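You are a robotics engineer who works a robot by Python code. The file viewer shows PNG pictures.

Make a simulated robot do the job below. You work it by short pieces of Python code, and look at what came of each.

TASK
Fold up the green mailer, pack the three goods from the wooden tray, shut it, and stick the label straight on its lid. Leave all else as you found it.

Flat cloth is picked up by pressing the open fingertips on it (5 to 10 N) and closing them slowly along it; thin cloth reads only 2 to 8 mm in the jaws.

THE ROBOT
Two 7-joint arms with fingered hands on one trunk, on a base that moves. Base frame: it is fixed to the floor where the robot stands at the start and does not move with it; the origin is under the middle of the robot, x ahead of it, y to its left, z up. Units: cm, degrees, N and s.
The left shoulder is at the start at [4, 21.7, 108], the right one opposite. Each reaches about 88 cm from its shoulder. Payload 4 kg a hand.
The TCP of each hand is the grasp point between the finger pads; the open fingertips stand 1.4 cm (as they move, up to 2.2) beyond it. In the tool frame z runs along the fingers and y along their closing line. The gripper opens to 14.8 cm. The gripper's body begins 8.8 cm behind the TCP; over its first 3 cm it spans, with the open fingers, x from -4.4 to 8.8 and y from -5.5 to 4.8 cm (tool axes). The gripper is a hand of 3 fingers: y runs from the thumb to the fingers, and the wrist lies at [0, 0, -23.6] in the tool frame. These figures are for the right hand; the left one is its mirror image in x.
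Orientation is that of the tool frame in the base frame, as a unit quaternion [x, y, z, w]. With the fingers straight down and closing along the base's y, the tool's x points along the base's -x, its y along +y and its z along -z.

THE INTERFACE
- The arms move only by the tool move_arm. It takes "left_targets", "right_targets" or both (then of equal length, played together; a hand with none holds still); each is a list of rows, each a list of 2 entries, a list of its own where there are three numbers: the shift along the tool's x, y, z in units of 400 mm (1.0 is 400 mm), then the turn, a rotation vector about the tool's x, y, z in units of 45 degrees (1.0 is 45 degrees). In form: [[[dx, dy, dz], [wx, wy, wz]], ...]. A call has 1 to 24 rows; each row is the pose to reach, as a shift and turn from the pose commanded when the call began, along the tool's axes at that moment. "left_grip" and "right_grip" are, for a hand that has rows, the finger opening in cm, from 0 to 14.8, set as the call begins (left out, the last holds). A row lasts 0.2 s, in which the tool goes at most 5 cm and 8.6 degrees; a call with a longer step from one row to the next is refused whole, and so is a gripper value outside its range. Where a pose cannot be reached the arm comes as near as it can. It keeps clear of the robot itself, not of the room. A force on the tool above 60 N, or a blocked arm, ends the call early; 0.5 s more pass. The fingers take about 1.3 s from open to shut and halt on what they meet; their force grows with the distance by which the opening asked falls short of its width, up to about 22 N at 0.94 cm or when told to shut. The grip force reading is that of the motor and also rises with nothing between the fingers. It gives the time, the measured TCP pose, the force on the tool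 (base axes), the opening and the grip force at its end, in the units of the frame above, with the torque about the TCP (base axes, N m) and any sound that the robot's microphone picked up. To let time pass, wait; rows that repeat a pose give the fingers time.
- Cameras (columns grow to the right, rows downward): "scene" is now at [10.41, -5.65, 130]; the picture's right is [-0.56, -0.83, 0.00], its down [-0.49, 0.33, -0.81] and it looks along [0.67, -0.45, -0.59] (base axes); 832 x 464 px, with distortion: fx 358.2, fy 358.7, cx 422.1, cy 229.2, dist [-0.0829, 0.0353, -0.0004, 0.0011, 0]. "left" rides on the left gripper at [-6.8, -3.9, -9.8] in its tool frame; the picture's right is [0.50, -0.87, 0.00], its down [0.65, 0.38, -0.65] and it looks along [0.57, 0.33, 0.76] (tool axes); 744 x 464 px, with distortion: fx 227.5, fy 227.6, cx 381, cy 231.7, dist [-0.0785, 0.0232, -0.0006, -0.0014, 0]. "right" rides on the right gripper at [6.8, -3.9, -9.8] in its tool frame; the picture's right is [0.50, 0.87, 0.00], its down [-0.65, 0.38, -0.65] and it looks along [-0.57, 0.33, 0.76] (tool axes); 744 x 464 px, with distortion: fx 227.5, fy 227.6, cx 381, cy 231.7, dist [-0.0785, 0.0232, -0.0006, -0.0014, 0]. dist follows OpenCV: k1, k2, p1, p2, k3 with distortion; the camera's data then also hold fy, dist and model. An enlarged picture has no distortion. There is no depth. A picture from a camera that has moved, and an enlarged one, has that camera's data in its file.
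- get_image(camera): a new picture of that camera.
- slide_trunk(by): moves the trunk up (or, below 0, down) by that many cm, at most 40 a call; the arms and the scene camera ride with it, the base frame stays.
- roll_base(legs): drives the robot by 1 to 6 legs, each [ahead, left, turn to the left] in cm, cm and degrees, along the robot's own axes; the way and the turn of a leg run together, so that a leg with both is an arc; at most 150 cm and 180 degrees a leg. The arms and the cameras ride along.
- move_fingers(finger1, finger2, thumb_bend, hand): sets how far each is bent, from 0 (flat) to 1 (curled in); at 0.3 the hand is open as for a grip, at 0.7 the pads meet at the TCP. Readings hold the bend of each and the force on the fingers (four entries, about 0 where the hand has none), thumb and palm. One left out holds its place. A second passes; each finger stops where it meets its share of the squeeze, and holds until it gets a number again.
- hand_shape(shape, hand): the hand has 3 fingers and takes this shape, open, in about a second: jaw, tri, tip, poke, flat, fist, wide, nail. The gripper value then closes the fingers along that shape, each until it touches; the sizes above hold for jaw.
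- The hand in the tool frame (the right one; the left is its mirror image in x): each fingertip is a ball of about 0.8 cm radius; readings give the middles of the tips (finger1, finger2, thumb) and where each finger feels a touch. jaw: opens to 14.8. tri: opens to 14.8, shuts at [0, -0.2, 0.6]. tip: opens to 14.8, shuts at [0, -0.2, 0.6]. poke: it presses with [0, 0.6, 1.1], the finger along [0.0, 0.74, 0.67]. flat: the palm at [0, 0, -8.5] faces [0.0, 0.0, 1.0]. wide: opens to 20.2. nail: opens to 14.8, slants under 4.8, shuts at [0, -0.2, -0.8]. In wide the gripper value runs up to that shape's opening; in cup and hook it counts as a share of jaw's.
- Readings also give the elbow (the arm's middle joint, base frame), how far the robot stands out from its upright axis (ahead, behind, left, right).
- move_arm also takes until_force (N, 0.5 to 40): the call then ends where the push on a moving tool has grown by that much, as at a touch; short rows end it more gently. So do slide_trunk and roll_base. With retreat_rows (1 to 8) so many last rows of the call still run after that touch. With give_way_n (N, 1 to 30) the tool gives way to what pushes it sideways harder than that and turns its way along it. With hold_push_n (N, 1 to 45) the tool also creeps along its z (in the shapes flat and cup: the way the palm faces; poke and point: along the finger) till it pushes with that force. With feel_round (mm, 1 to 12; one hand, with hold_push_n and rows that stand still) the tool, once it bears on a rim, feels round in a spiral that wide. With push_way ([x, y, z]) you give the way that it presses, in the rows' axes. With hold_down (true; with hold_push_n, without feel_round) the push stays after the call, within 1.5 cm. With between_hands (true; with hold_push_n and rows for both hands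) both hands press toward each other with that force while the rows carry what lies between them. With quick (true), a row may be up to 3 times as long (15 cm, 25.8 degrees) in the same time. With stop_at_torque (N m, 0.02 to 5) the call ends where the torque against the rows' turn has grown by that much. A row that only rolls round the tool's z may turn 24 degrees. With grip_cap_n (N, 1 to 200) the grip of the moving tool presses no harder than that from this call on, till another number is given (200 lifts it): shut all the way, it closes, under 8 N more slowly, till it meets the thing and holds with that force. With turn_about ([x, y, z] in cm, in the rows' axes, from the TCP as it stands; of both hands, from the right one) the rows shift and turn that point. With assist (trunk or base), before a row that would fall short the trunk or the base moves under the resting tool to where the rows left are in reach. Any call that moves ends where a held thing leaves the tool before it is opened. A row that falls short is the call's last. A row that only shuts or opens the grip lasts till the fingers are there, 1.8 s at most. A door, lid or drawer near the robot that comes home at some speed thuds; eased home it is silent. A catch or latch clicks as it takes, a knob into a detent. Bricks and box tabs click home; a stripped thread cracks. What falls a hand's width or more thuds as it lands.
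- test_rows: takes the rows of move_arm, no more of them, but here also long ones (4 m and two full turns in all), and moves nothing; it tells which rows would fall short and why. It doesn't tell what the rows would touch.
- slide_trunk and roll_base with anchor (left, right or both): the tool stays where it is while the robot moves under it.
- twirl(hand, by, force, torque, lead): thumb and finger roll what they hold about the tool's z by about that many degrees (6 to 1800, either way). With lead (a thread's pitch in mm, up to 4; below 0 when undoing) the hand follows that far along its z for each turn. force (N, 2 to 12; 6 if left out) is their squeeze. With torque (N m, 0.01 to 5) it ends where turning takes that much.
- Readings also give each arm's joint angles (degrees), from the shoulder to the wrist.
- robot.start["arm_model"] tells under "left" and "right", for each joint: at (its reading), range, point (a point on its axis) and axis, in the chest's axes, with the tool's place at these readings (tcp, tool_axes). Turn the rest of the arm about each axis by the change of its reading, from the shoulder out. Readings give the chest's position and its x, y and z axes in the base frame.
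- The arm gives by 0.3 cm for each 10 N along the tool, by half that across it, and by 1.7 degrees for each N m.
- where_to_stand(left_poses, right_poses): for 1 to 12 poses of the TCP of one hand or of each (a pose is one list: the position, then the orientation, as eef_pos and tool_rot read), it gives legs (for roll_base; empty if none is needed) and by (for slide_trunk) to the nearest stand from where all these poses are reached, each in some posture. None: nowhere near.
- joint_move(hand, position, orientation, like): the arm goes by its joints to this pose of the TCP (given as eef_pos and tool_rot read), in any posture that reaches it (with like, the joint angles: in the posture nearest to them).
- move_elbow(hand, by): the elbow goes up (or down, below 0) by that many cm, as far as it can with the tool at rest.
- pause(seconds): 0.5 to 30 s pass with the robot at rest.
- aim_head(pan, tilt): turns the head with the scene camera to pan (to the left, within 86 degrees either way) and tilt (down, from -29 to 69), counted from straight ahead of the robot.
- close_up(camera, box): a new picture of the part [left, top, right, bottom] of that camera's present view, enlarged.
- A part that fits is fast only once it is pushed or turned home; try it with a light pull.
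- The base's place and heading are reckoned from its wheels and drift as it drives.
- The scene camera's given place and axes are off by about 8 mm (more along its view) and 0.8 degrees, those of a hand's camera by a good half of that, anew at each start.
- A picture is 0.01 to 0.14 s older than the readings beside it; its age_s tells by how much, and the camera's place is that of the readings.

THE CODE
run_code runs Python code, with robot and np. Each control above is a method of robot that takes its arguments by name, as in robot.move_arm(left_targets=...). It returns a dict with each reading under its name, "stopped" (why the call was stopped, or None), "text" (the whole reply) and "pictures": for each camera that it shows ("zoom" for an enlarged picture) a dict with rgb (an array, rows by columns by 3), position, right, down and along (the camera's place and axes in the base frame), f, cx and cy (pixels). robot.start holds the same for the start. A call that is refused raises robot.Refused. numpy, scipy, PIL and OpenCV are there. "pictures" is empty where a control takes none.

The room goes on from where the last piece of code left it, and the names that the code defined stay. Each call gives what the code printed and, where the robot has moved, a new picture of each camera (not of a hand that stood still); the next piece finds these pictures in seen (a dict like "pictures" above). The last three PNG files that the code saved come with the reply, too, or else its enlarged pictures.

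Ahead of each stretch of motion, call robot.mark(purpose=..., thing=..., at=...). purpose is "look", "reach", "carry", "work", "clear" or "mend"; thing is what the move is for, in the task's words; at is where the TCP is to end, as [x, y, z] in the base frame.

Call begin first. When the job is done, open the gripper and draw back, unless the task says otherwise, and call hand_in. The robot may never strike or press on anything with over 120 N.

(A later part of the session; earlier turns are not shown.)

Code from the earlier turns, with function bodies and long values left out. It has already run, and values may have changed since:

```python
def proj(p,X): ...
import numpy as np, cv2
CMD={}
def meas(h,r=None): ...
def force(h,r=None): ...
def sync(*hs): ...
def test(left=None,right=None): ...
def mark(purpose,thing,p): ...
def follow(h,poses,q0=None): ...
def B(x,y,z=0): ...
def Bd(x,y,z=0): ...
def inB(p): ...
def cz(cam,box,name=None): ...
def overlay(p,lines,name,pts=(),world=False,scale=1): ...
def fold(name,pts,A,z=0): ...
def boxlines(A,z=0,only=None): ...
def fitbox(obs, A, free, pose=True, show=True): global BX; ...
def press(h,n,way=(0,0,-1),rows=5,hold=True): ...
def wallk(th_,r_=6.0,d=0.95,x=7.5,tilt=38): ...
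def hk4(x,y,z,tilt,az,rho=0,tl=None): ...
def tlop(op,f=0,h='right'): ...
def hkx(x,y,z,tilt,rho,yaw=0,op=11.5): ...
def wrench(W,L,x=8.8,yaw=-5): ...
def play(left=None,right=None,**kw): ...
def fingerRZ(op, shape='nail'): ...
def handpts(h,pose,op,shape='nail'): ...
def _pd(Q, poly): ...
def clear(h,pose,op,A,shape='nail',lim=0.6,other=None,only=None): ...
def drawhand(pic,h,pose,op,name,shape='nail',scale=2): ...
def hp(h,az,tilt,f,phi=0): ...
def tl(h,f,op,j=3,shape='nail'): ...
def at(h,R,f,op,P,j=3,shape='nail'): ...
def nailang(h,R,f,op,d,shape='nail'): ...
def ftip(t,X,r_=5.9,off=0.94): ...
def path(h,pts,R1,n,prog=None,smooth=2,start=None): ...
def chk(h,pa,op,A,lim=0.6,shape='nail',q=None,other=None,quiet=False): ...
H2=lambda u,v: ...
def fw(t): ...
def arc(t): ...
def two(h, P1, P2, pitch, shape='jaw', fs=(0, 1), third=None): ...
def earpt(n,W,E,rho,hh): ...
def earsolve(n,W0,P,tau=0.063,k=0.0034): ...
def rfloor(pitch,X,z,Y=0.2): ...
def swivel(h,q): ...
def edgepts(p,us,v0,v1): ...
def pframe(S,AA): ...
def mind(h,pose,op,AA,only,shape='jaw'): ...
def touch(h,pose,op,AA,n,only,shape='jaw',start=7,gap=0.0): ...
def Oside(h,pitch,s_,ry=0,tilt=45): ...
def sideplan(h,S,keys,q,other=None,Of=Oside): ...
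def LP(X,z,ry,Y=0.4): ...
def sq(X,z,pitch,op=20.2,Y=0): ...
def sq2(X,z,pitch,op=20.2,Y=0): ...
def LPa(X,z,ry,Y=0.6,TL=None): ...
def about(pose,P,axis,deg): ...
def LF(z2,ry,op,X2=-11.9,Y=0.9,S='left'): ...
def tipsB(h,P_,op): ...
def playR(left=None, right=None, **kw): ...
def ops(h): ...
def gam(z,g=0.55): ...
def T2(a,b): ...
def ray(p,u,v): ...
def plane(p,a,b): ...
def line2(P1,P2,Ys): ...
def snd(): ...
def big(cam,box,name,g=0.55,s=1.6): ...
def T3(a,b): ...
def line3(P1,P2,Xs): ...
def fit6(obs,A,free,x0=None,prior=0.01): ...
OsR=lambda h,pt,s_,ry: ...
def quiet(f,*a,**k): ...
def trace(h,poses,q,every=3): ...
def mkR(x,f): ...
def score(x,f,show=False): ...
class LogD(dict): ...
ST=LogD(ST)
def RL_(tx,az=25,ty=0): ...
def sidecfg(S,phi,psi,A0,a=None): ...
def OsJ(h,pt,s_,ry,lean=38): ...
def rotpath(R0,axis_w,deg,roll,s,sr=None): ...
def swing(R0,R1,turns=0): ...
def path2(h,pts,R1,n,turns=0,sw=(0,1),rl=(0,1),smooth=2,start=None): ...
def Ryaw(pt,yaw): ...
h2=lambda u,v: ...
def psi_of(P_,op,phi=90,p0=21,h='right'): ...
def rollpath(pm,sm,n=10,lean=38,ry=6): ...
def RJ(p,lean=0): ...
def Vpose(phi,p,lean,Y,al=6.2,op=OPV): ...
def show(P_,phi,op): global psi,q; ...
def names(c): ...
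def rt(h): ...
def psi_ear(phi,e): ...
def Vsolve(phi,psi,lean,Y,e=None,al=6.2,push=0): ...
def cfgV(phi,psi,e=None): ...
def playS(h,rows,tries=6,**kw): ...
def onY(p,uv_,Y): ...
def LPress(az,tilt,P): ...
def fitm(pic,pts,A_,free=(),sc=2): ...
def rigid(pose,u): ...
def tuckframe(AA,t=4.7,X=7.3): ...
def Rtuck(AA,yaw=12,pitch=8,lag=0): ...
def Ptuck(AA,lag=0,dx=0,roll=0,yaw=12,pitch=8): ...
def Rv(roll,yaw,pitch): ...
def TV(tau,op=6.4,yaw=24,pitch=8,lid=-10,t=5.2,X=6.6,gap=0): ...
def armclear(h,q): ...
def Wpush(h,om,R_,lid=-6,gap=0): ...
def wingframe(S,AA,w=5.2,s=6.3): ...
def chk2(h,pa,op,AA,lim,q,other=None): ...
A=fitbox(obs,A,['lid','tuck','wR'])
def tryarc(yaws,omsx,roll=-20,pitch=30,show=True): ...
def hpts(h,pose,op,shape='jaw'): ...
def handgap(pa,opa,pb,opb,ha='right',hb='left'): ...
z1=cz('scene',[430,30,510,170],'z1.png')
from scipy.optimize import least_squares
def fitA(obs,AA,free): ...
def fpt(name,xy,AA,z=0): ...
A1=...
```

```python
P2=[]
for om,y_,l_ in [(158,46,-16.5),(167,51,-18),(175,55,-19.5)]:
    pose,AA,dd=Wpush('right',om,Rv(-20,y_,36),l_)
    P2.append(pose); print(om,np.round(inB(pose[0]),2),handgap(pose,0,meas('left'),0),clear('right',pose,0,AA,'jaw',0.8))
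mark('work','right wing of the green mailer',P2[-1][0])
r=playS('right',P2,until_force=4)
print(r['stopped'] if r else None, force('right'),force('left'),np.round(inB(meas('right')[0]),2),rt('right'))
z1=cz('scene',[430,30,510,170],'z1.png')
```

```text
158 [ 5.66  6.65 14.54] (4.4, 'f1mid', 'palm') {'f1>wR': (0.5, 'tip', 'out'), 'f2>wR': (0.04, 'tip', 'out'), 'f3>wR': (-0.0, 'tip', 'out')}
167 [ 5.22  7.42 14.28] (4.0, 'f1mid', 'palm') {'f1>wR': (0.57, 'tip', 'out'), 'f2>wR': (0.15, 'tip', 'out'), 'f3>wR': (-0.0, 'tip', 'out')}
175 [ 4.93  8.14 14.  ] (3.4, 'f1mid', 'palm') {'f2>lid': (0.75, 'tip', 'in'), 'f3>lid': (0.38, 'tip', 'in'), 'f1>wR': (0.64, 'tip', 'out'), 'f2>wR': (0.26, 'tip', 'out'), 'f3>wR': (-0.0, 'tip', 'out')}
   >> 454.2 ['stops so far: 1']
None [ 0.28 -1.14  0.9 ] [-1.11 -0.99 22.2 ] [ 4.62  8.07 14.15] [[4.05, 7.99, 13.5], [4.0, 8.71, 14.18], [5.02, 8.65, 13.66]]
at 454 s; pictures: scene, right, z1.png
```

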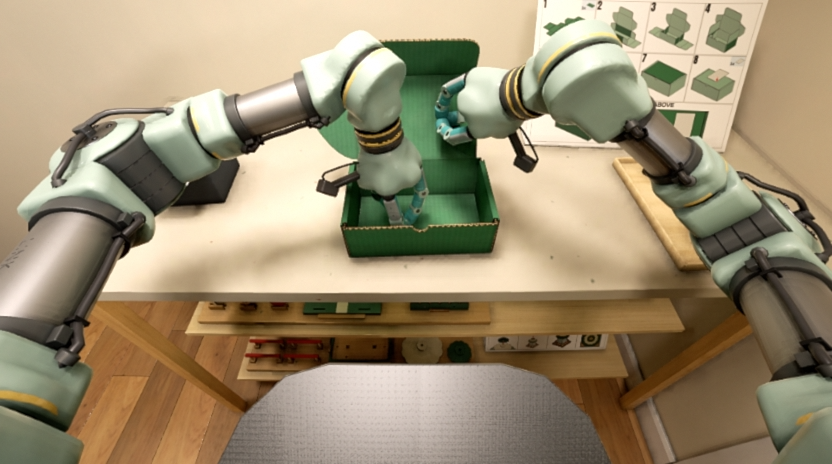

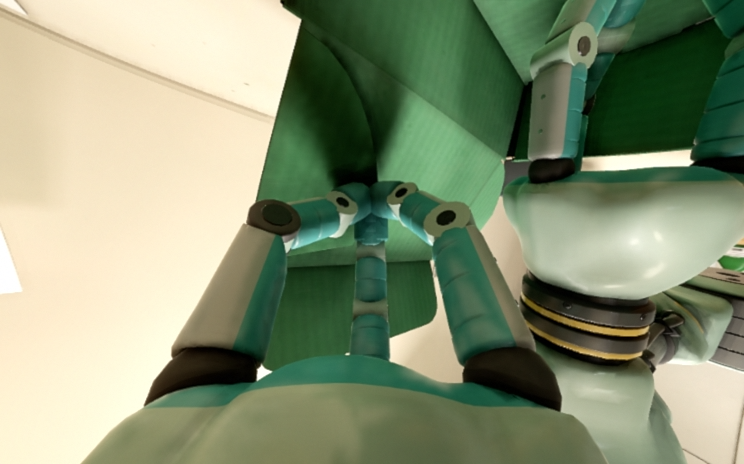

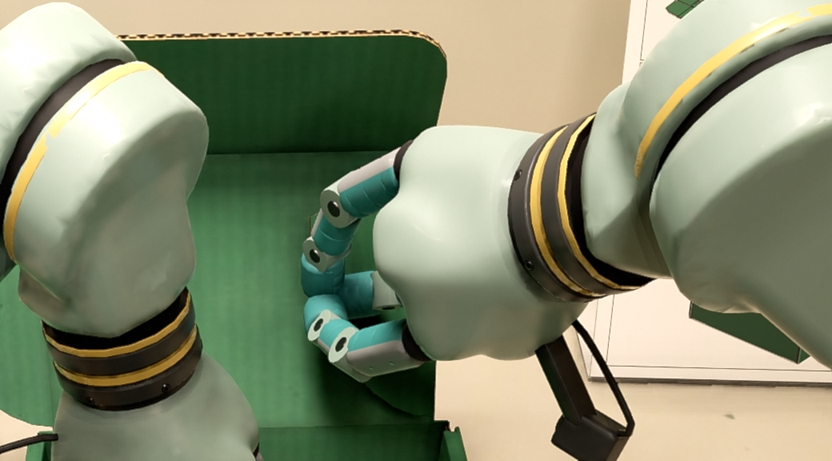

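```python
rb=big('right',[230,0,480,370],'r.png',0.7,2.5)
A2=fitA([(z1,'wR',(16.15,24.2),(309,216)),(z1,'tuck',(7,33.8),(403,32))],dict(A1,wR=170),['lid','wR'])
print(type(rb))
from PIL import Image
print(Image.open('r.png').size)
```

```text
{'lid': -20.7, 'wR': 168.0} res [-0.1  1.3 -1.9  0.9]
<class 'dict'>
(1860, 1155)
at 454 s; pictures: r.png
```

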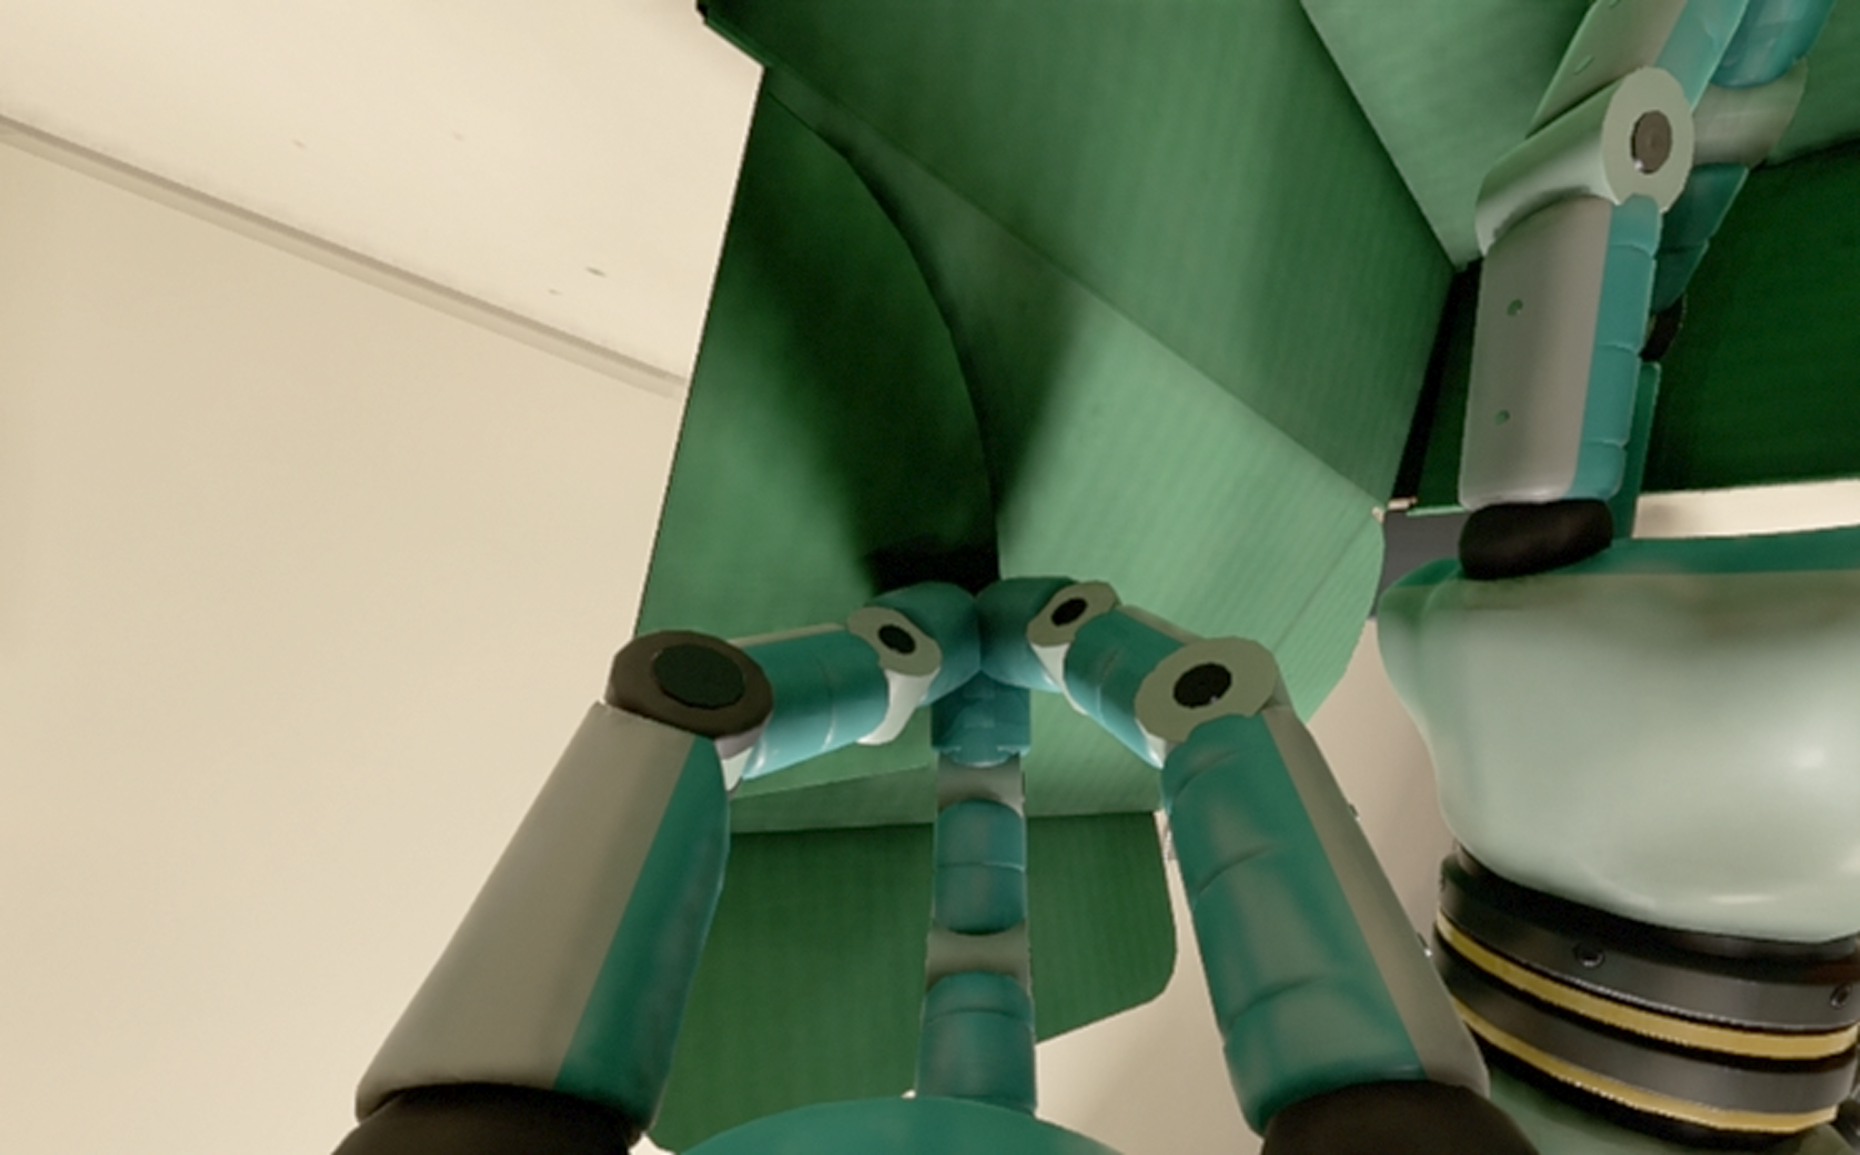

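```python
RB_=lambda: np.column_stack([Bd(1,0,0),Bd(0,1,0),Bd(0,0,1)])
Mx=np.diag([-1.,1,1])
def mir(pose):
    p=inB(pose[0]); Rb=RB_()
    return (B(-p[0],p[1],p[2]), Rb@Mx@Rb.T@pose[1]@Mx)
Lp=meas('left'); print(np.round(inB(Lp[0]),2)); print(np.round(RB_().T@Lp[1],2))
Rpin=mir(Lp); print(np.round(RB_().T@Rpin[1],2))
th=np.radians(26)
Pp=(CMD['right'][0]+Bd(0,np.cos(th),-np.sin(th))*0.7,CMD['right'][1])
back=[]
for om,y_,l_ in [(160,52,-15),(140,46,-13),(120,40,-12),(100,34,-11),(82,28,-10)]:
    pose,AA,dd=Wpush('right',om,Rv(-20,y_,36),l_)
    back.append(pose); print(om,np.round(inB(pose[0]),2))
up=path('right',[B(14.5,1.5,16.5),B(15,-2,18.5)],Rpin[1],9,start=back[-1])
rows=[Pp,Pp]+back+up
q=ST['r']['right_joint angles']
Ax=dict(A,wR=90,lid=-10)
for p_ in rows:
    q,e=follow('right',[p_],q)
    print(np.round(inB(p_[0]),1),np.round(q),round(float(e),2),round(float(armclear('right',q)),1),handgap(p_,0,Lp,0),clear('right',p_,0,Ax,'jaw',1.0) if p_[0][2]>100.4 else '')
print(test(right=rows))
```

```text
[-2.53 -0.47  1.55]
[[ 0.58  0.81  0.14]
 [ 0.81 -0.58  0.01]
 [ 0.09  0.11 -0.99]]
[[ 0.58 -0.81 -0.14]
 [-0.81 -0.58  0.01]
 [-0.09  0.11 -0.99]]
160 [ 5.51  6.59 14.47]
140 [ 6.86  5.   14.91]
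120 [ 8.63  4.07 15.14]
100 [10.59  3.79 15.14]
82 [12.32  4.1  14.97]
[ 4.9  8.8 13.7] [ 68.  30. -49. 113.  80. -93. -12.] 0.0 13.1 (3.5, 'f1mid', 'palm') 
[ 4.9  8.8 13.7] [ 68.  30. -49. 113.  80. -93. -12.] 0.0 13.1 (3.5, 'f1mid', 'palm') 
[ 5.5  6.6 14.5] [ 68.  33. -48. 117.  84. -92. -13.] 0.0 13.7 (3.9, 'f1mid', 'palm') 
[ 6.9  5.  14.9] [ 67.  37. -45. 118.  91. -89. -21.] 0.0 14.0 (5.1, 'f1dist', 'palm') 
[ 8.6  4.1 15.1] [ 65.  40. -42. 116.  99. -87. -32.] 0.0 14.3 (6.8, 'f1dist', 'palm') {'f1>wR': (0.28, 'dist', 'in'), 'f2>wR': (0.33, 'mid', 'in'), 'f3>wR': (-0.84, 'dist', 'in')}
[10.6  3.8 15.1] [ 64.  42. -39. 112. 107. -87. -44.] 0.0 14.5 (8.6, 'f1tip', 'palm') {'f1>wR': (-0.57, 'tip', 'out'), 'f2>wR': (-0.95, 'dist', 'out'), 'f3>wR': (0.08, 'tip', 'out')}
[12.3  4.1 15. ] [ 63.  42. -36. 106. 116. -89. -56.] 0.0 14.6 (10.3, 'f2tip', 'palm') 
[12.7  3.6 15.3] [ 66.  43. -39. 106. 118. -92. -52.] 0.0 15.7 (10.6, 'f2tip', 'palm') {}
[13.2  3.  15.6] [ 72.  43. -43. 105. 121. -97. -47.] 0.0 17.6 (11.0, 'f2tip', 'palm') {}
[13.8  2.4 16. ] [  77.   43.  -48.  104.  126. -103.  -42.] 0.0 19.9 (11.5, 'f2tip', 'palm') {}
[14.2  1.6 16.4] [  83.   42.  -54.  102.  130. -108.  -37.] 0.0 22.2 (12.0, 'f2tip', 'palm') {}
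[14.5  0.8 16.9] [  89.   41.  -59.  100.  136. -114.  -32.] 0.0 24.6 (12.1, 'f2mid', 'wrist') {}
[14.7 -0.  17.4] [  94.   40.  -65.   98.  141. -118.  -28.] 0.0 27.0 (11.7, 'f2mid', 'wrist') {}
[14.8 -0.8 17.8] [  99.   38.  -71.   96.  146. -123.  -24.] 0.0 29.3 (11.4, 'f2mid', 'wrist') {}
[14.9 -1.5 18.2] [ 103.   36.  -75.   94.  151. -126.  -21.] 0.0 30.9 (11.1, 'f2mid', 'wrist') {}
[15.  -2.  18.5] [ 105.   35.  -78.   93.  154. -128.  -19.] 0.0 31.7 (11.0, 'f2prox', 'wrist') {}
every row is in reach
right fingertips at the last pose, as now bent (base frame): [[63.5, -70.3, 103.3], [64.3, -69.5, 103.3], [64.6, -70.6, 103.3]]
at 454 s; pictures: scene
```

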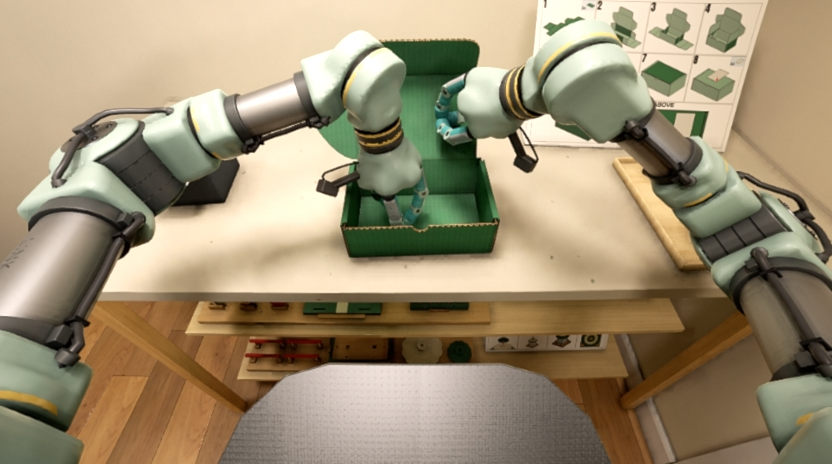

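```python
r=playS('right',[Pp,Pp,Pp],until_force=4)
print(force('right'),np.round(inB(meas('right')[0]),2),rt('right'))
z1=cz('scene',[430,30,510,170],'z1.png')
mark('clear','right wing of the green mailer',back[-1][0])
r=playS('right',back)
print(force('right'),np.round(inB(meas('right')[0]),2),rt('right'))
z2=cz('scene',[430,30,510,170],'z2.png')
```

```text
>> 455.4 ['stops so far: 1']
[ 0.65 -0.47  0.9 ] [ 4.75  8.57 14.04] [[4.21, 8.55, 13.44], [4.16, 9.25, 14.15], [5.08, 9.12, 13.56]]
   >> 456.9 ['stops so far: 1']
[-0.64  0.57  0.5 ] [12.31  3.95 15.06] [[11.84, 3.69, 14.46], [11.48, 4.3, 15.17], [12.36, 4.59, 14.58]]
at 457 s; pictures: scene, right, z1.png, z2.png
```

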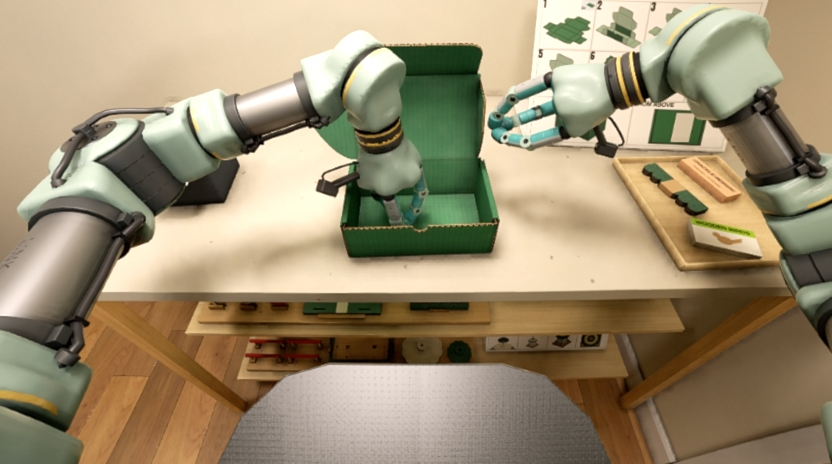

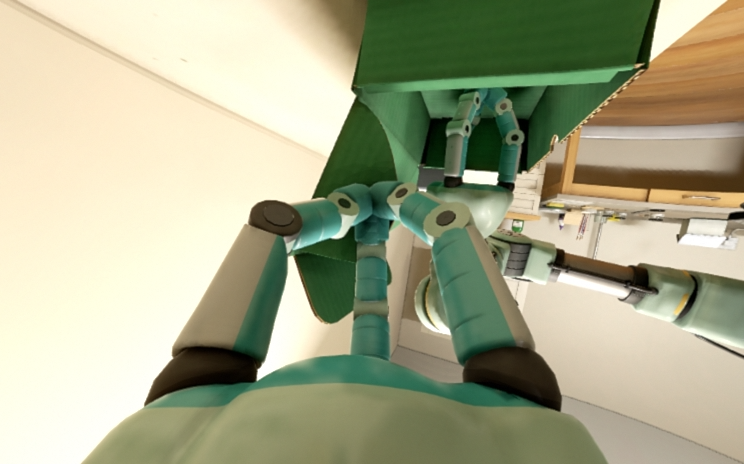

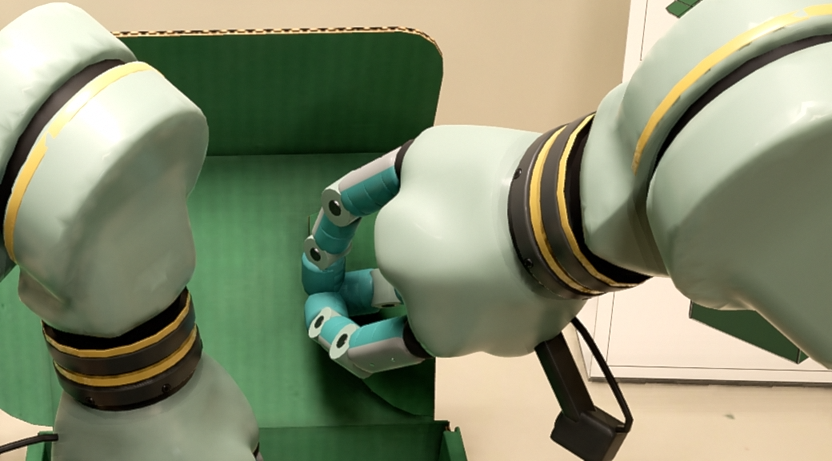

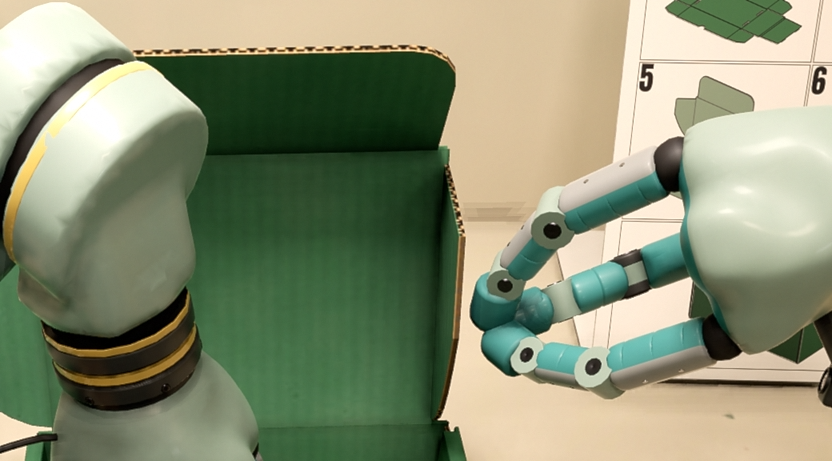

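```python
A3=fitA([(z2,'lid',(9.72,27.1),(447,148)),(z2,'wR',(16.15,24.2),(461,235)),(z2,'wR',(16.15,19.6),(455,331)),(z2,'tuck',(7,33.8),(416,46))],dict(A,wR=90),['lid','wR','tuck'])
A4=fitA([(z1,'wR',(16.15,24.2),(308,214)),(z1,'tuck',(7,33.8),(398,28))],dict(A1,wR=175),['lid','wR'])
rb=big('right',[0,0,744,464],'r.png',0.7,2)
```

```text
{'lid': -16.2, 'wR': 90.7, 'tuck': 50.8} res [ -3.8   0.6   0.2  -4.4  -0.1   8.8 -10.6   0.8]
{'lid': -24.7, 'wR': 167.4} res [ 0.3  1.6 -0.8  0.3]
at 457 s; pictures: r.png
```

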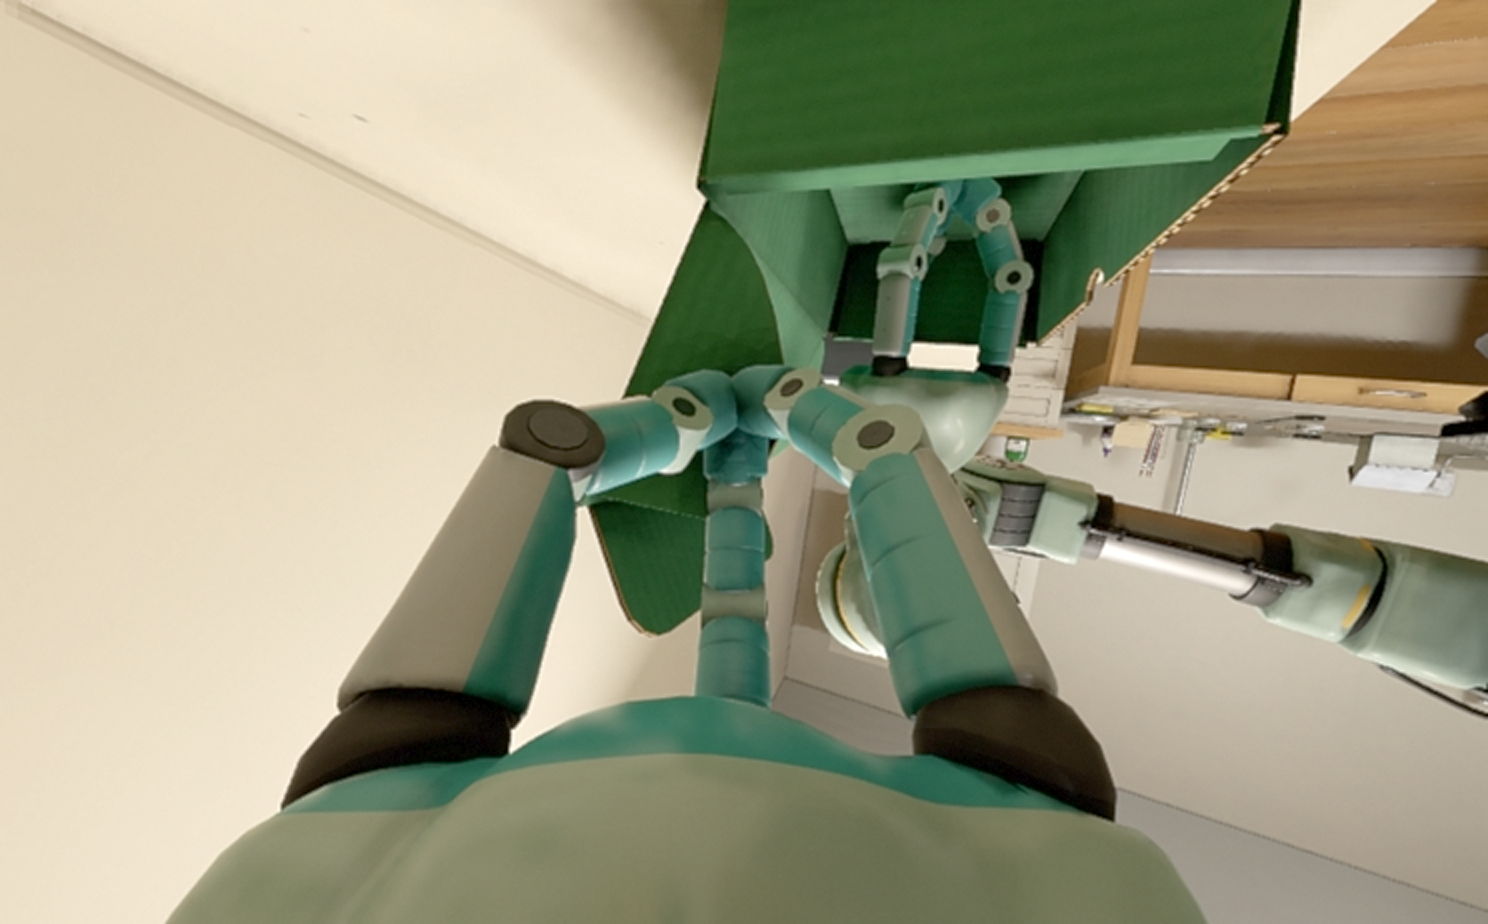

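```python
A.update(lid=-15,wR=91,tuck=53)
def mirR(R_):
    Rb=RB_(); return Rb@Mx@Rb.T@R_@Mx
RwL=mirR(Rv(-20,0,30))
pose0,AA0,dd=Wpush('left',0,RwL,-15,0.9); print(np.round(inB(pose0[0]),2),dd)
p0=inB(pose0[0])
Lup=[(CMD['left'][0]+np.array([0,0,z]),CMD['left'][1]) for z in (1.5,4.5,8)]
Lrest=path('left',[B(-5,-1,13),B(-13,-1,15),B(-20.5,3,15),B(-21,p0[1]-1,p0[2]+0.5),B(*(p0+[-1.5,0.3,0]))],RwL,18,start=Lup[-1])
Lrows=Lup+Lrest+[pose0]
Rr=path('right',[B(14.5,1,16.5),B(12,-2.5,16),B(5,-1.8,13.5),B(2.8,-0.8,9),B(2.5,-0.5,2.6)],Rpin[1],22)
print(len(Lrows),len(Rr))
ql=ST['r']['left_joint angles'];qr=ST['r']['right_joint angles']
for a,b in zip(Lrows,Rr):
    ql,e1=follow('left',[a],ql); qr,e2=follow('right',[b],qr)
    print(np.round(inB(a[0]),1),np.round(inB(b[0]),1),round(float(e1),1),round(float(e2),1),round(float(armclear('left',ql))),round(float(armclear('right',qr))),handgap(b,0,a,0)[0],clear('left',a,0,A,'jaw',1.2),clear('right',b,0,A,'jaw',1.2))
print(np.round(ql),np.round(qr))
print(test(left=Lrows,right=Rr))
```

```text
[-15.44  13.36  12.03] (0.74, 'f2>wL', (0.74, 'mid', 'out'))
22 22
[-2.5 -0.5  3.1] [12.8  3.4 15.3] 0.0 0.0 21 16 10.4 {} {}
[-2.5 -0.5  6.1] [13.4  2.6 15.7] 0.0 0.0 23 17 10.5 {} {}
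[-2.5 -0.5  9.6] [13.8  1.6 16.1] 0.0 0.0 26 18 10.6 {} {}
[-3.4 -0.6 10.7] [13.8  0.6 16.3] 0.0 0.0 26 19 11.5 {} {}
[-4.5 -0.8 11.9] [13.4 -0.5 16.3] 0.0 0.0 26 20 12.2 {} {}
[-6.  -0.9 12.9] [12.7 -1.4 16.1] 0.0 0.0 26 20 13.1 {} {}
[-7.9 -1.  13.7] [11.7 -2.1 15.9] 0.0 0.0 25 21 14.2 {} {}
[-9.9 -1.  14.2] [10.6 -2.3 15.5] 0.0 0.0 24 21 15.3 {} {}
[-11.9  -0.8  14.6] [ 9.4 -2.2 15.1] 0.0 0.0 24 22 16.3 {} {}
[-13.8  -0.3  14.9] [ 8.2 -2.1 14.6] 0.0 0.0 23 22 17.1 {} {}
[-15.7   0.5  15. ] [ 6.9 -2.  14.2] 0.0 0.0 23 22 17.9 {} {}
[-17.5   1.5  15. ] [ 5.8 -1.8 13.6] 0.0 0.0 22 23 18.7 {} {}
[-19.1   2.6  14.9] [ 4.9 -1.7 12.8] 0.0 0.0 22 23 19.4 {} {}
[-20.1   4.1  14.6] [ 4.2 -1.4 11.8] 0.0 0.0 22 23 19.8 {} {}
[-20.6   5.9  14.2] [ 3.6 -1.2 10.6] 0.0 0.0 21 23 20.0 {} {}
[-20.8   7.9  13.7] [ 3.2 -1.   9.4] 0.0 0.0 20 23 20.2 {} {}
[-20.8   9.9  13.2] [ 2.9 -0.8  8.2] 0.0 0.0 20 23 20.5 {} {}
[-20.4  11.5  12.7] [ 2.7 -0.7  6.9] 0.0 0.0 19 23 20.5 {} {}
[-19.3  12.6  12.4] [ 2.6 -0.6  5.6] 0.0 0.0 19 22 20.0 {'cam>disp': (1.1, '')} {'palm>wR': (1.09, '', 'in')}
[-18.1  13.3  12.2] [ 2.6 -0.6  4.4] 0.0 0.0 18 22 19.2 {'cam>disp': (0.89, '')} {'palm>wR': (1.15, '', 'in')}
[-16.9  13.7  12. ] [ 2.5 -0.5  3.4] 0.0 0.0 18 22 18.3 {} {}
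[-15.4  13.4  12. ] [ 2.5 -0.5  2.6] 0.0 0.0 18 22 16.8 {'f2>wL': (0.74, 'mid', 'out')} {'f1>base': (1.19, 'tip', 'in'), 'f3>base': (1.12, 'tip', 'in')}
[ 77.  33. -52.  54. -93. 103.  10.] [  86.   20.  -79.   94.  126. -113.  -18.]
every row is in reach
left fingertips at the last pose, as now bent (base frame): [[74.5, -38.4, 95.7], [75.0, -38.8, 96.4], [75.5, -38.3, 95.7]]
right fingertips at the last pose, as now bent (base frame): [[63.3, -57.6, 87.4], [64.0, -56.9, 87.5], [64.3, -57.9, 87.5]]
at 457 s; pictures: scene
```

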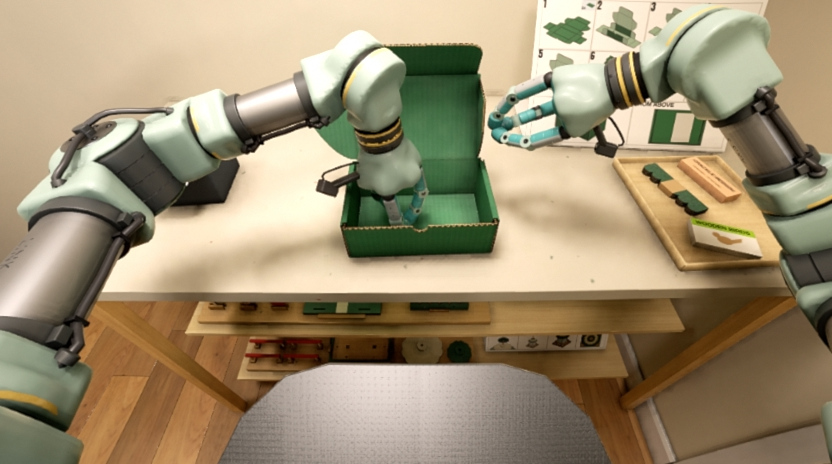

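```python
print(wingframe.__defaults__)
wingframe.__defaults__=(5.2,7.0)
RwL=mirR(Rv(-20,0,37))
pose0,AA0,dd=Wpush('left',0,RwL,-15,1.0); p0=inB(pose0[0]); print(np.round(p0,2),dd)
Lrest=path('left',[B(-5,-1,13),B(-13,-1,15.5),B(-20,3.5,16),B(-20,p0[1]-1,p0[2]+1.8),B(*(p0+[-2.0,0.6,0.7]))],RwL,19,start=Lup[-1])
Lrows=Lup+Lrest
Rr=path('right',[B(14.5,1,16.5),B(12,-2.8,16),B(4.5,-2.2,13.5),B(1.9,-1.2,9),B(1.7,-1.0,2.5)],Rpin[1],22)
ql=ST['r']['left_joint angles'];qr=ST['r']['right_joint angles']
for a,b in zip(Lrows,Rr):
    ql,e1=follow('left',[a],ql); qr,e2=follow('right',[b],qr)
    c1,c2=clear('left',a,0,A,'jaw',2.2),clear('right',b,0,A,'jaw',1.8)
    if c1 or c2: print(np.round(inB(a[0]),1),np.round(inB(b[0]),1),round(float(e1),1),round(float(e2),1),{k:v[0] for k,v in c1.items()},{k:v[0] for k,v in c2.items()})
print(test(left=Lrows,right=Rr))
```

```text
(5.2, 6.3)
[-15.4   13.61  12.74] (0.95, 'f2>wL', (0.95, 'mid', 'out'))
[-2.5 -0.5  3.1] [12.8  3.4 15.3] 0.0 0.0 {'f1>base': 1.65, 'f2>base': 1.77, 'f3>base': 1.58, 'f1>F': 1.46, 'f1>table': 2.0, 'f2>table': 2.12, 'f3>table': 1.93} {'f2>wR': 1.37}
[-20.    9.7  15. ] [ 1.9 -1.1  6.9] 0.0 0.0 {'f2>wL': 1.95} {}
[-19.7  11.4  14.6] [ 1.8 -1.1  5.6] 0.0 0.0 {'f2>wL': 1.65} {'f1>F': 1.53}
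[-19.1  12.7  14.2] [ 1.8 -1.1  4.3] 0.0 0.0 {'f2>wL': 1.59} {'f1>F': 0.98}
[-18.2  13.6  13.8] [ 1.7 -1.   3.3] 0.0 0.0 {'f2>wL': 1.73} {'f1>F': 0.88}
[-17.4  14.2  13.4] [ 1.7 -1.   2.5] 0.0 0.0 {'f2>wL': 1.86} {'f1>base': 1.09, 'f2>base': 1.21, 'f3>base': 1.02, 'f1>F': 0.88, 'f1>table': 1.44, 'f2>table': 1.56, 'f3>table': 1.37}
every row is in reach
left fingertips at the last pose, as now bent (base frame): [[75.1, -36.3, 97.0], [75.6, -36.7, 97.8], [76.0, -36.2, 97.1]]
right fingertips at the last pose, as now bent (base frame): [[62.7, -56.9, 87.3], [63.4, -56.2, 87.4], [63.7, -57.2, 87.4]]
at 457 s; pictures: scene
```

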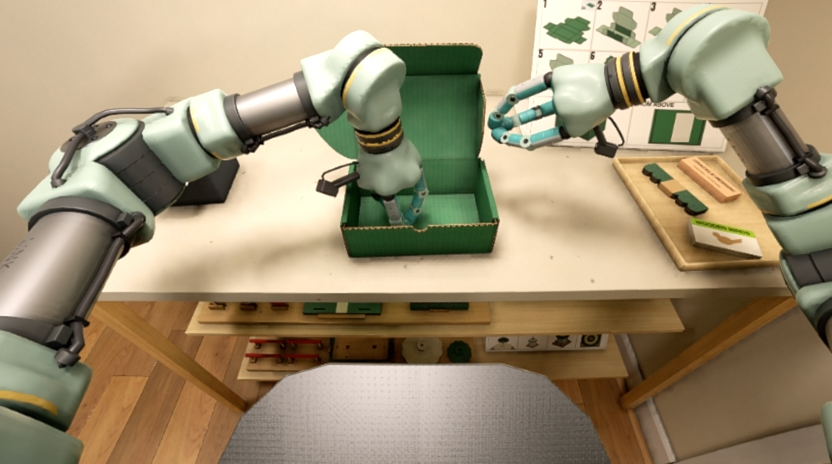

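```python
Lrest=path('left',[B(-5,-1,13),B(-13,-1,15.5),B(-20.6,3.5,16.3),B(-20.8,p0[1]-0.5,p0[2]+2.4),B(*(p0+[-2.2,0.8,1.0]))],RwL,19,start=Lup[-1])
Lrows=Lup+Lrest
Rr=path('right',[B(14.5,1,16.5),B(12,-2.8,16),B(4.5,-2.0,13.5),B(1.7,-0.6,9),B(1.5,-0.45,2.4)],Rpin[1],22)
mark('reach','left wing and floor of the green mailer',Rr[-1][0])
r=play(left=Lrows,right=Rr)
print(r['stopped'],np.round(inB(meas('left')[0]),2),np.round(inB(CMD['left'][0]),2),np.round(inB(meas('right')[0]),2),force('left'),force('right'))
m1=cz('scene',[230,0,720,320],'m1.png')
```

```text
>> 462.5 ['stops so far: 1']
None [-17.78  14.62  12.47] [-17.6   14.41  13.74] [ 1.25 -0.34  2.58] [-0.43 -0.26 -0.5 ] [-0.3   0.03  0.4 ]
at 462 s; pictures: scene, right, left, m1.png
```

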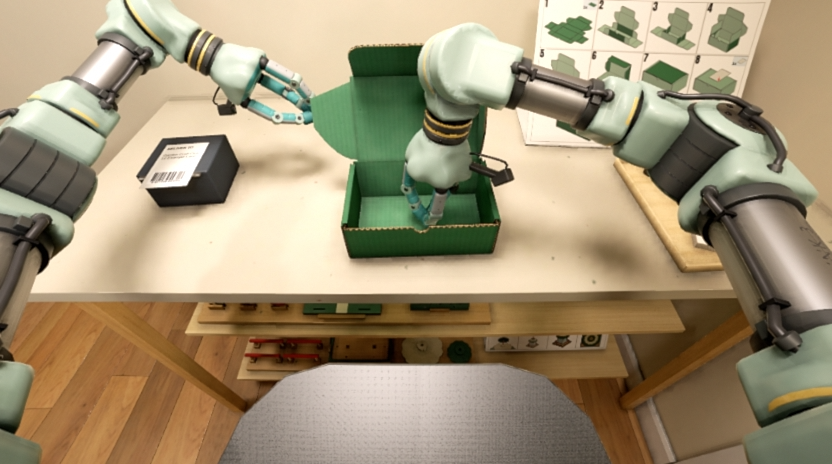

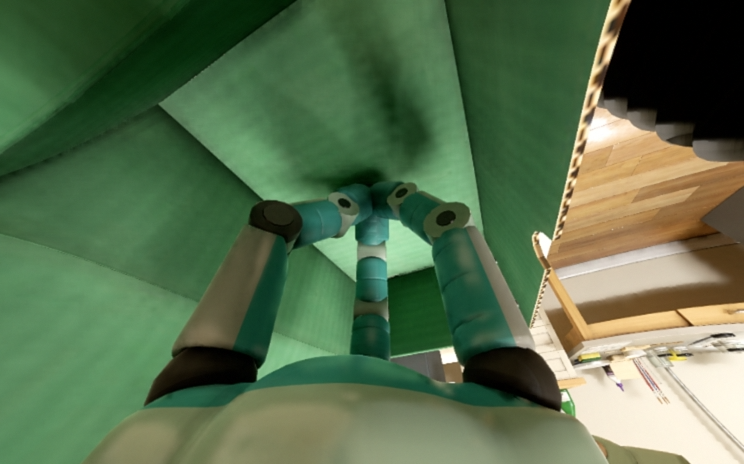

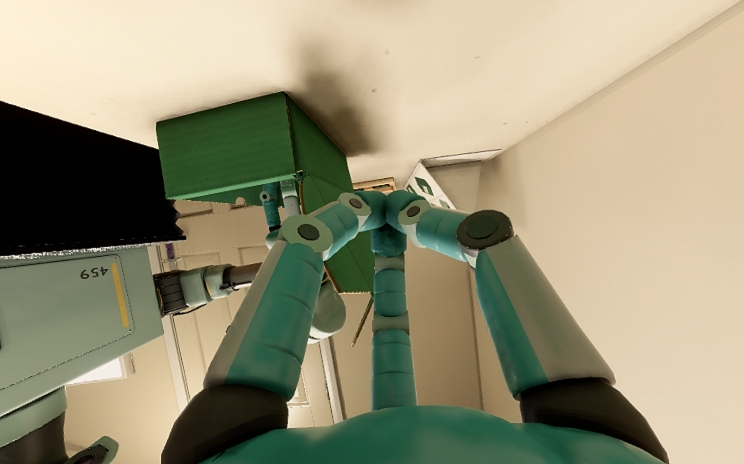

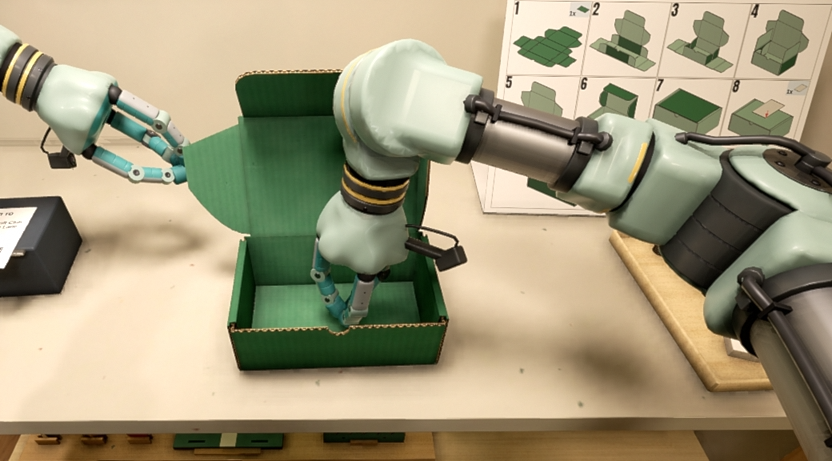

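```python
mark('work','hold down the green mailer',B(1.3,-0.4,1.5))
r=press('right',20)
print(force('right'),np.round(inB(meas('right')[0]),2))
sync('left')
wingframe.__defaults__=(4.95,6.6)
omL=[0,10,22,36,50,65,80,95,110,125,140,152,163,172]
lidL=[-15,-12,-10,-9,-9,-9,-10,-13,-16,-18,-20,-22,-25,-27]
ywL=[0,0,0,0,0,2,7,13,20,27,34,41,48,54]
PL=[];AL=[]
ql=ST['r']['left_joint angles']
for om,l_,y_ in zip(omL,lidL,ywL):
    pose,AA,dd=Wpush('left',om,mirR(Rv(-20,y_,36)),l_)
    PL.append(pose);AL.append(AA)
    ql,e1=follow('left',[pose],ql)
    print(om,np.round(inB(pose[0]),2),np.round(ql),round(float(e1),1),round(float(armclear('left',ql))),handgap(meas('right'),0,pose,0),{k:(v[0],v[1]) for k,v in clear('left',pose,0,AA,'jaw',0.7).items()})
print(test(left=PL))
z1=cz('scene',[290,30,400,180],'z1.png')
```

```text
>> 463.9 ['stops so far: 1']
[ 2.37 -3.27 21.9 ] [ 1.25 -0.5   1.53]
0 [-15.16  12.63  12.67] [ 80.  34. -57.  59. -94. 102.  15.] 0.0 19 (15.3, 'palm', 'f2tip') {'f1>wL': (0.68, 'dist'), 'f2>wL': (0.0, 'mid')}
10 [-15.56  11.16  13.32] [ 79.  37. -56.  64. -94. 101.  19.] 0.0 19 (14.8, 'palm', 'f2tip') {'f2>wL': (0.01, 'mid')}
22 [-15.67   9.47  13.86] [ 78.  39. -55.  71. -94. 100.  23.] 0.0 19 (14.0, 'palm', 'f2tip') {'f2>wL': (0.0, 'mid')}
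36 [-15.4    7.83  14.29] [ 77.  41. -53.  76. -93.  99.  27.] 0.0 19 (13.1, 'palm', 'f2tip') {'f2>wL': (-0.0, 'mid')}
50 [-14.77   6.51  14.63] [ 76.  42. -52.  81. -93.  97.  31.] 0.0 18 (12.0, 'palm', 'f2tip') {'f2>wL': (0.0, 'dist')}
65 [-13.74   5.35  14.92] [ 74.  43. -51.  87. -94.  94.  38.] 0.0 18 (10.7, 'palm', 'f2tip') {'f1>wL': (0.69, 'tip'), 'f2>wL': (-0.0, 'dist')}
80 [-12.5    4.66  15.17] [ 72.  44. -49.  94. -97.  89.  49.] 0.0 18 (9.5, 'palm', 'f2tip') {'f1>wL': (0.65, 'tip'), 'f2>wL': (-0.0, 'dist')}
95 [-11.16   4.6   15.44] [  71.   44.  -48.  100. -102.   84.   61.] 0.0 17 (8.3, 'palm', 'f2tip') {'f1>wL': (0.66, 'tip'), 'f2>wL': (-0.0, 'tip')}
110 [-9.72  4.91 15.59] [  71.   43.  -47.  105. -110.   81.   75.] 0.0 17 (7.2, 'palm', 'f1tip') {'f1>wL': (0.61, 'tip'), 'f2>wL': (-0.0, 'tip'), 'f3>wL': (0.53, 'tip')}
125 [-8.32  5.46 15.53] [  71.   41.  -48.  109. -119.   80.   87.] 0.0 16 (6.2, 'palm', 'f1dist') {'f1>wL': (0.55, 'tip'), 'f2>wL': (0.0, 'tip'), 'f3>wL': (0.32, 'tip')}
140 [-7.06  6.33 15.28] [  71.   39.  -49.  112. -129.   81.   98.] 0.0 16 (5.2, 'palm', 'f1dist') {'f1>wL': (0.46, 'tip'), 'f2>wL': (0.0, 'tip'), 'f3>wL': (0.1, 'tip')}
152 [-6.23  7.22 14.95] [  71.   37.  -51.  114. -138.   84.  108.] 0.0 16 (4.5, 'palm', 'f1mid') {'f1>wL': (0.43, 'tip'), 'f2>wL': (0.06, 'tip'), 'f3>wL': (-0.0, 'tip')}
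163 [-5.65  8.19 14.57] [  72.   35.  -54.  115. -148.   87.  116.] 0.0 15 (3.9, 'palm', 'f1mid') {'f1>wL': (0.48, 'tip'), 'f2>wL': (0.21, 'tip'), 'f3>wL': (0.0, 'tip')}
172 [-5.27  8.96 14.16] [  73.   33.  -56.  116. -156.   91.  122.] 0.0 16 (3.1, 'palm', 'f1mid') {'f3>lid': (0.58, 'tip'), 'f1>wL': (0.52, 'tip'), 'f2>wL': (0.32, 'tip'), 'f3>wL': (-0.0, 'tip')}
every row is in reach
left fingertips at the last pose, as now bent (base frame): [[72.1, -49.6, 99.0], [72.8, -49.4, 99.8], [72.6, -48.7, 99.1]]
at 464 s; pictures: scene, right, z1.png
```

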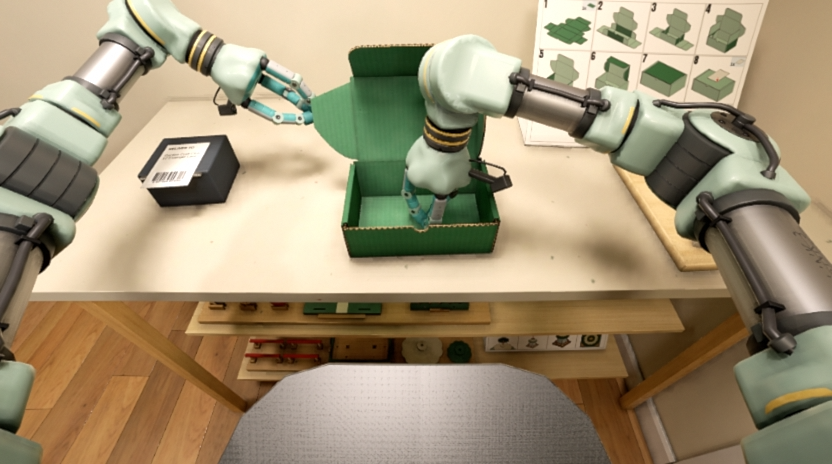

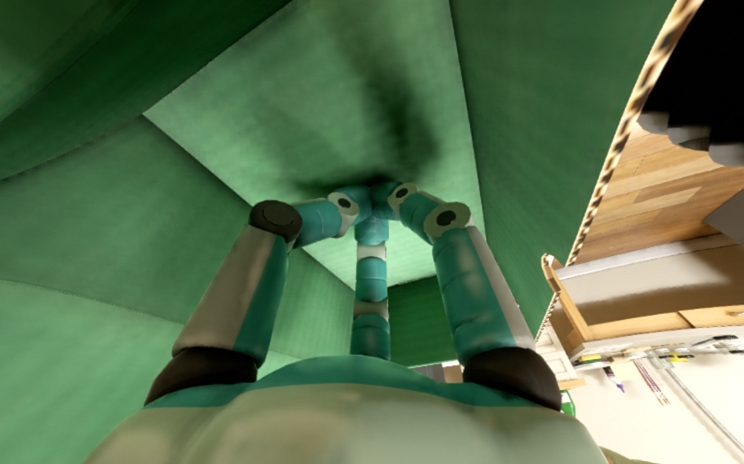

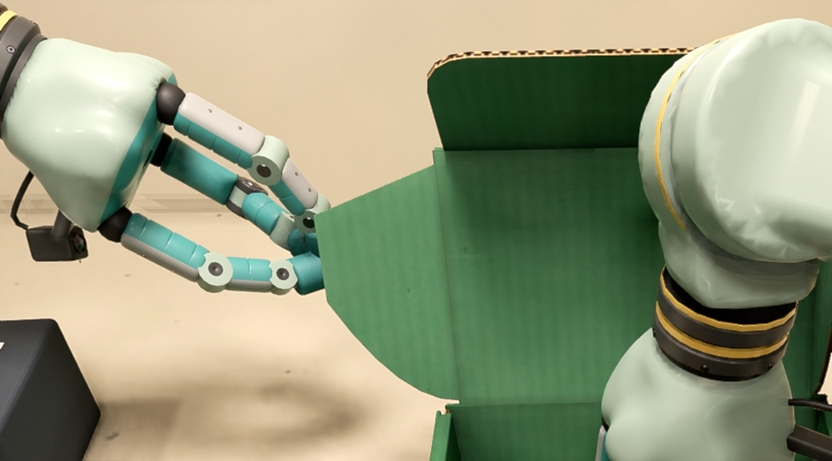

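```python
mark('work','left wing of the green mailer',PL[-1][0])
pre=(B(-16.0,13.9,12.6),PL[0][1])
r=playS('left',[pre]+PL[:7],until_force=6)
print(r['stopped'],force('left'),force('right'),np.round(inB(meas('left')[0]),2),rt('left'))
z1=cz('scene',[290,30,400,180],'z1.png')
```

```text
>> 469.6 ['stops so far: 1']
Traceback (most recent call last):
  File "code310", line 5, in <module>
    print(r['stopped'],force('left'),force('right'),np.round(inB(meas('left')[0]),2),rt('left'))
          ~^^^^^^^^^^^
TypeError: 'NoneType' object is not subscriptable
at 470 s; pictures: scene, left
```

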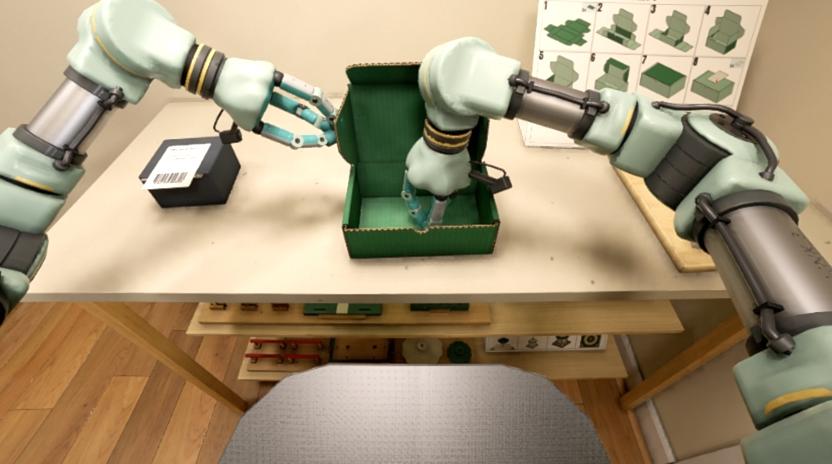

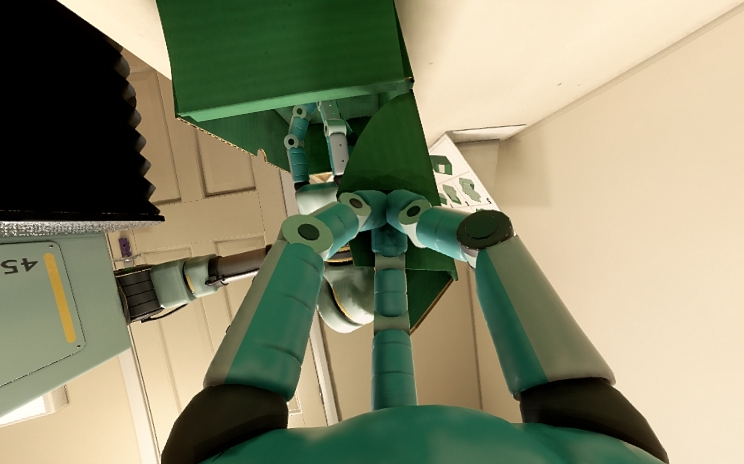

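```python
print(ST['r']['stopped'],force('left'),force('right'),np.round(inB(meas('left')[0]),2),rt('left'))
z1=cz('scene',[290,30,400,180],'z1.png')
```

```text
None [-2.14  1.63  0.1 ] [ 2.57 -4.29 18.9 ] [-12.52   4.48  15.37] [[-12.03, 3.91, 14.87], [-11.64, 4.45, 15.64], [-12.2, 4.98, 14.84]]
at 470 s; pictures: z1.png
```

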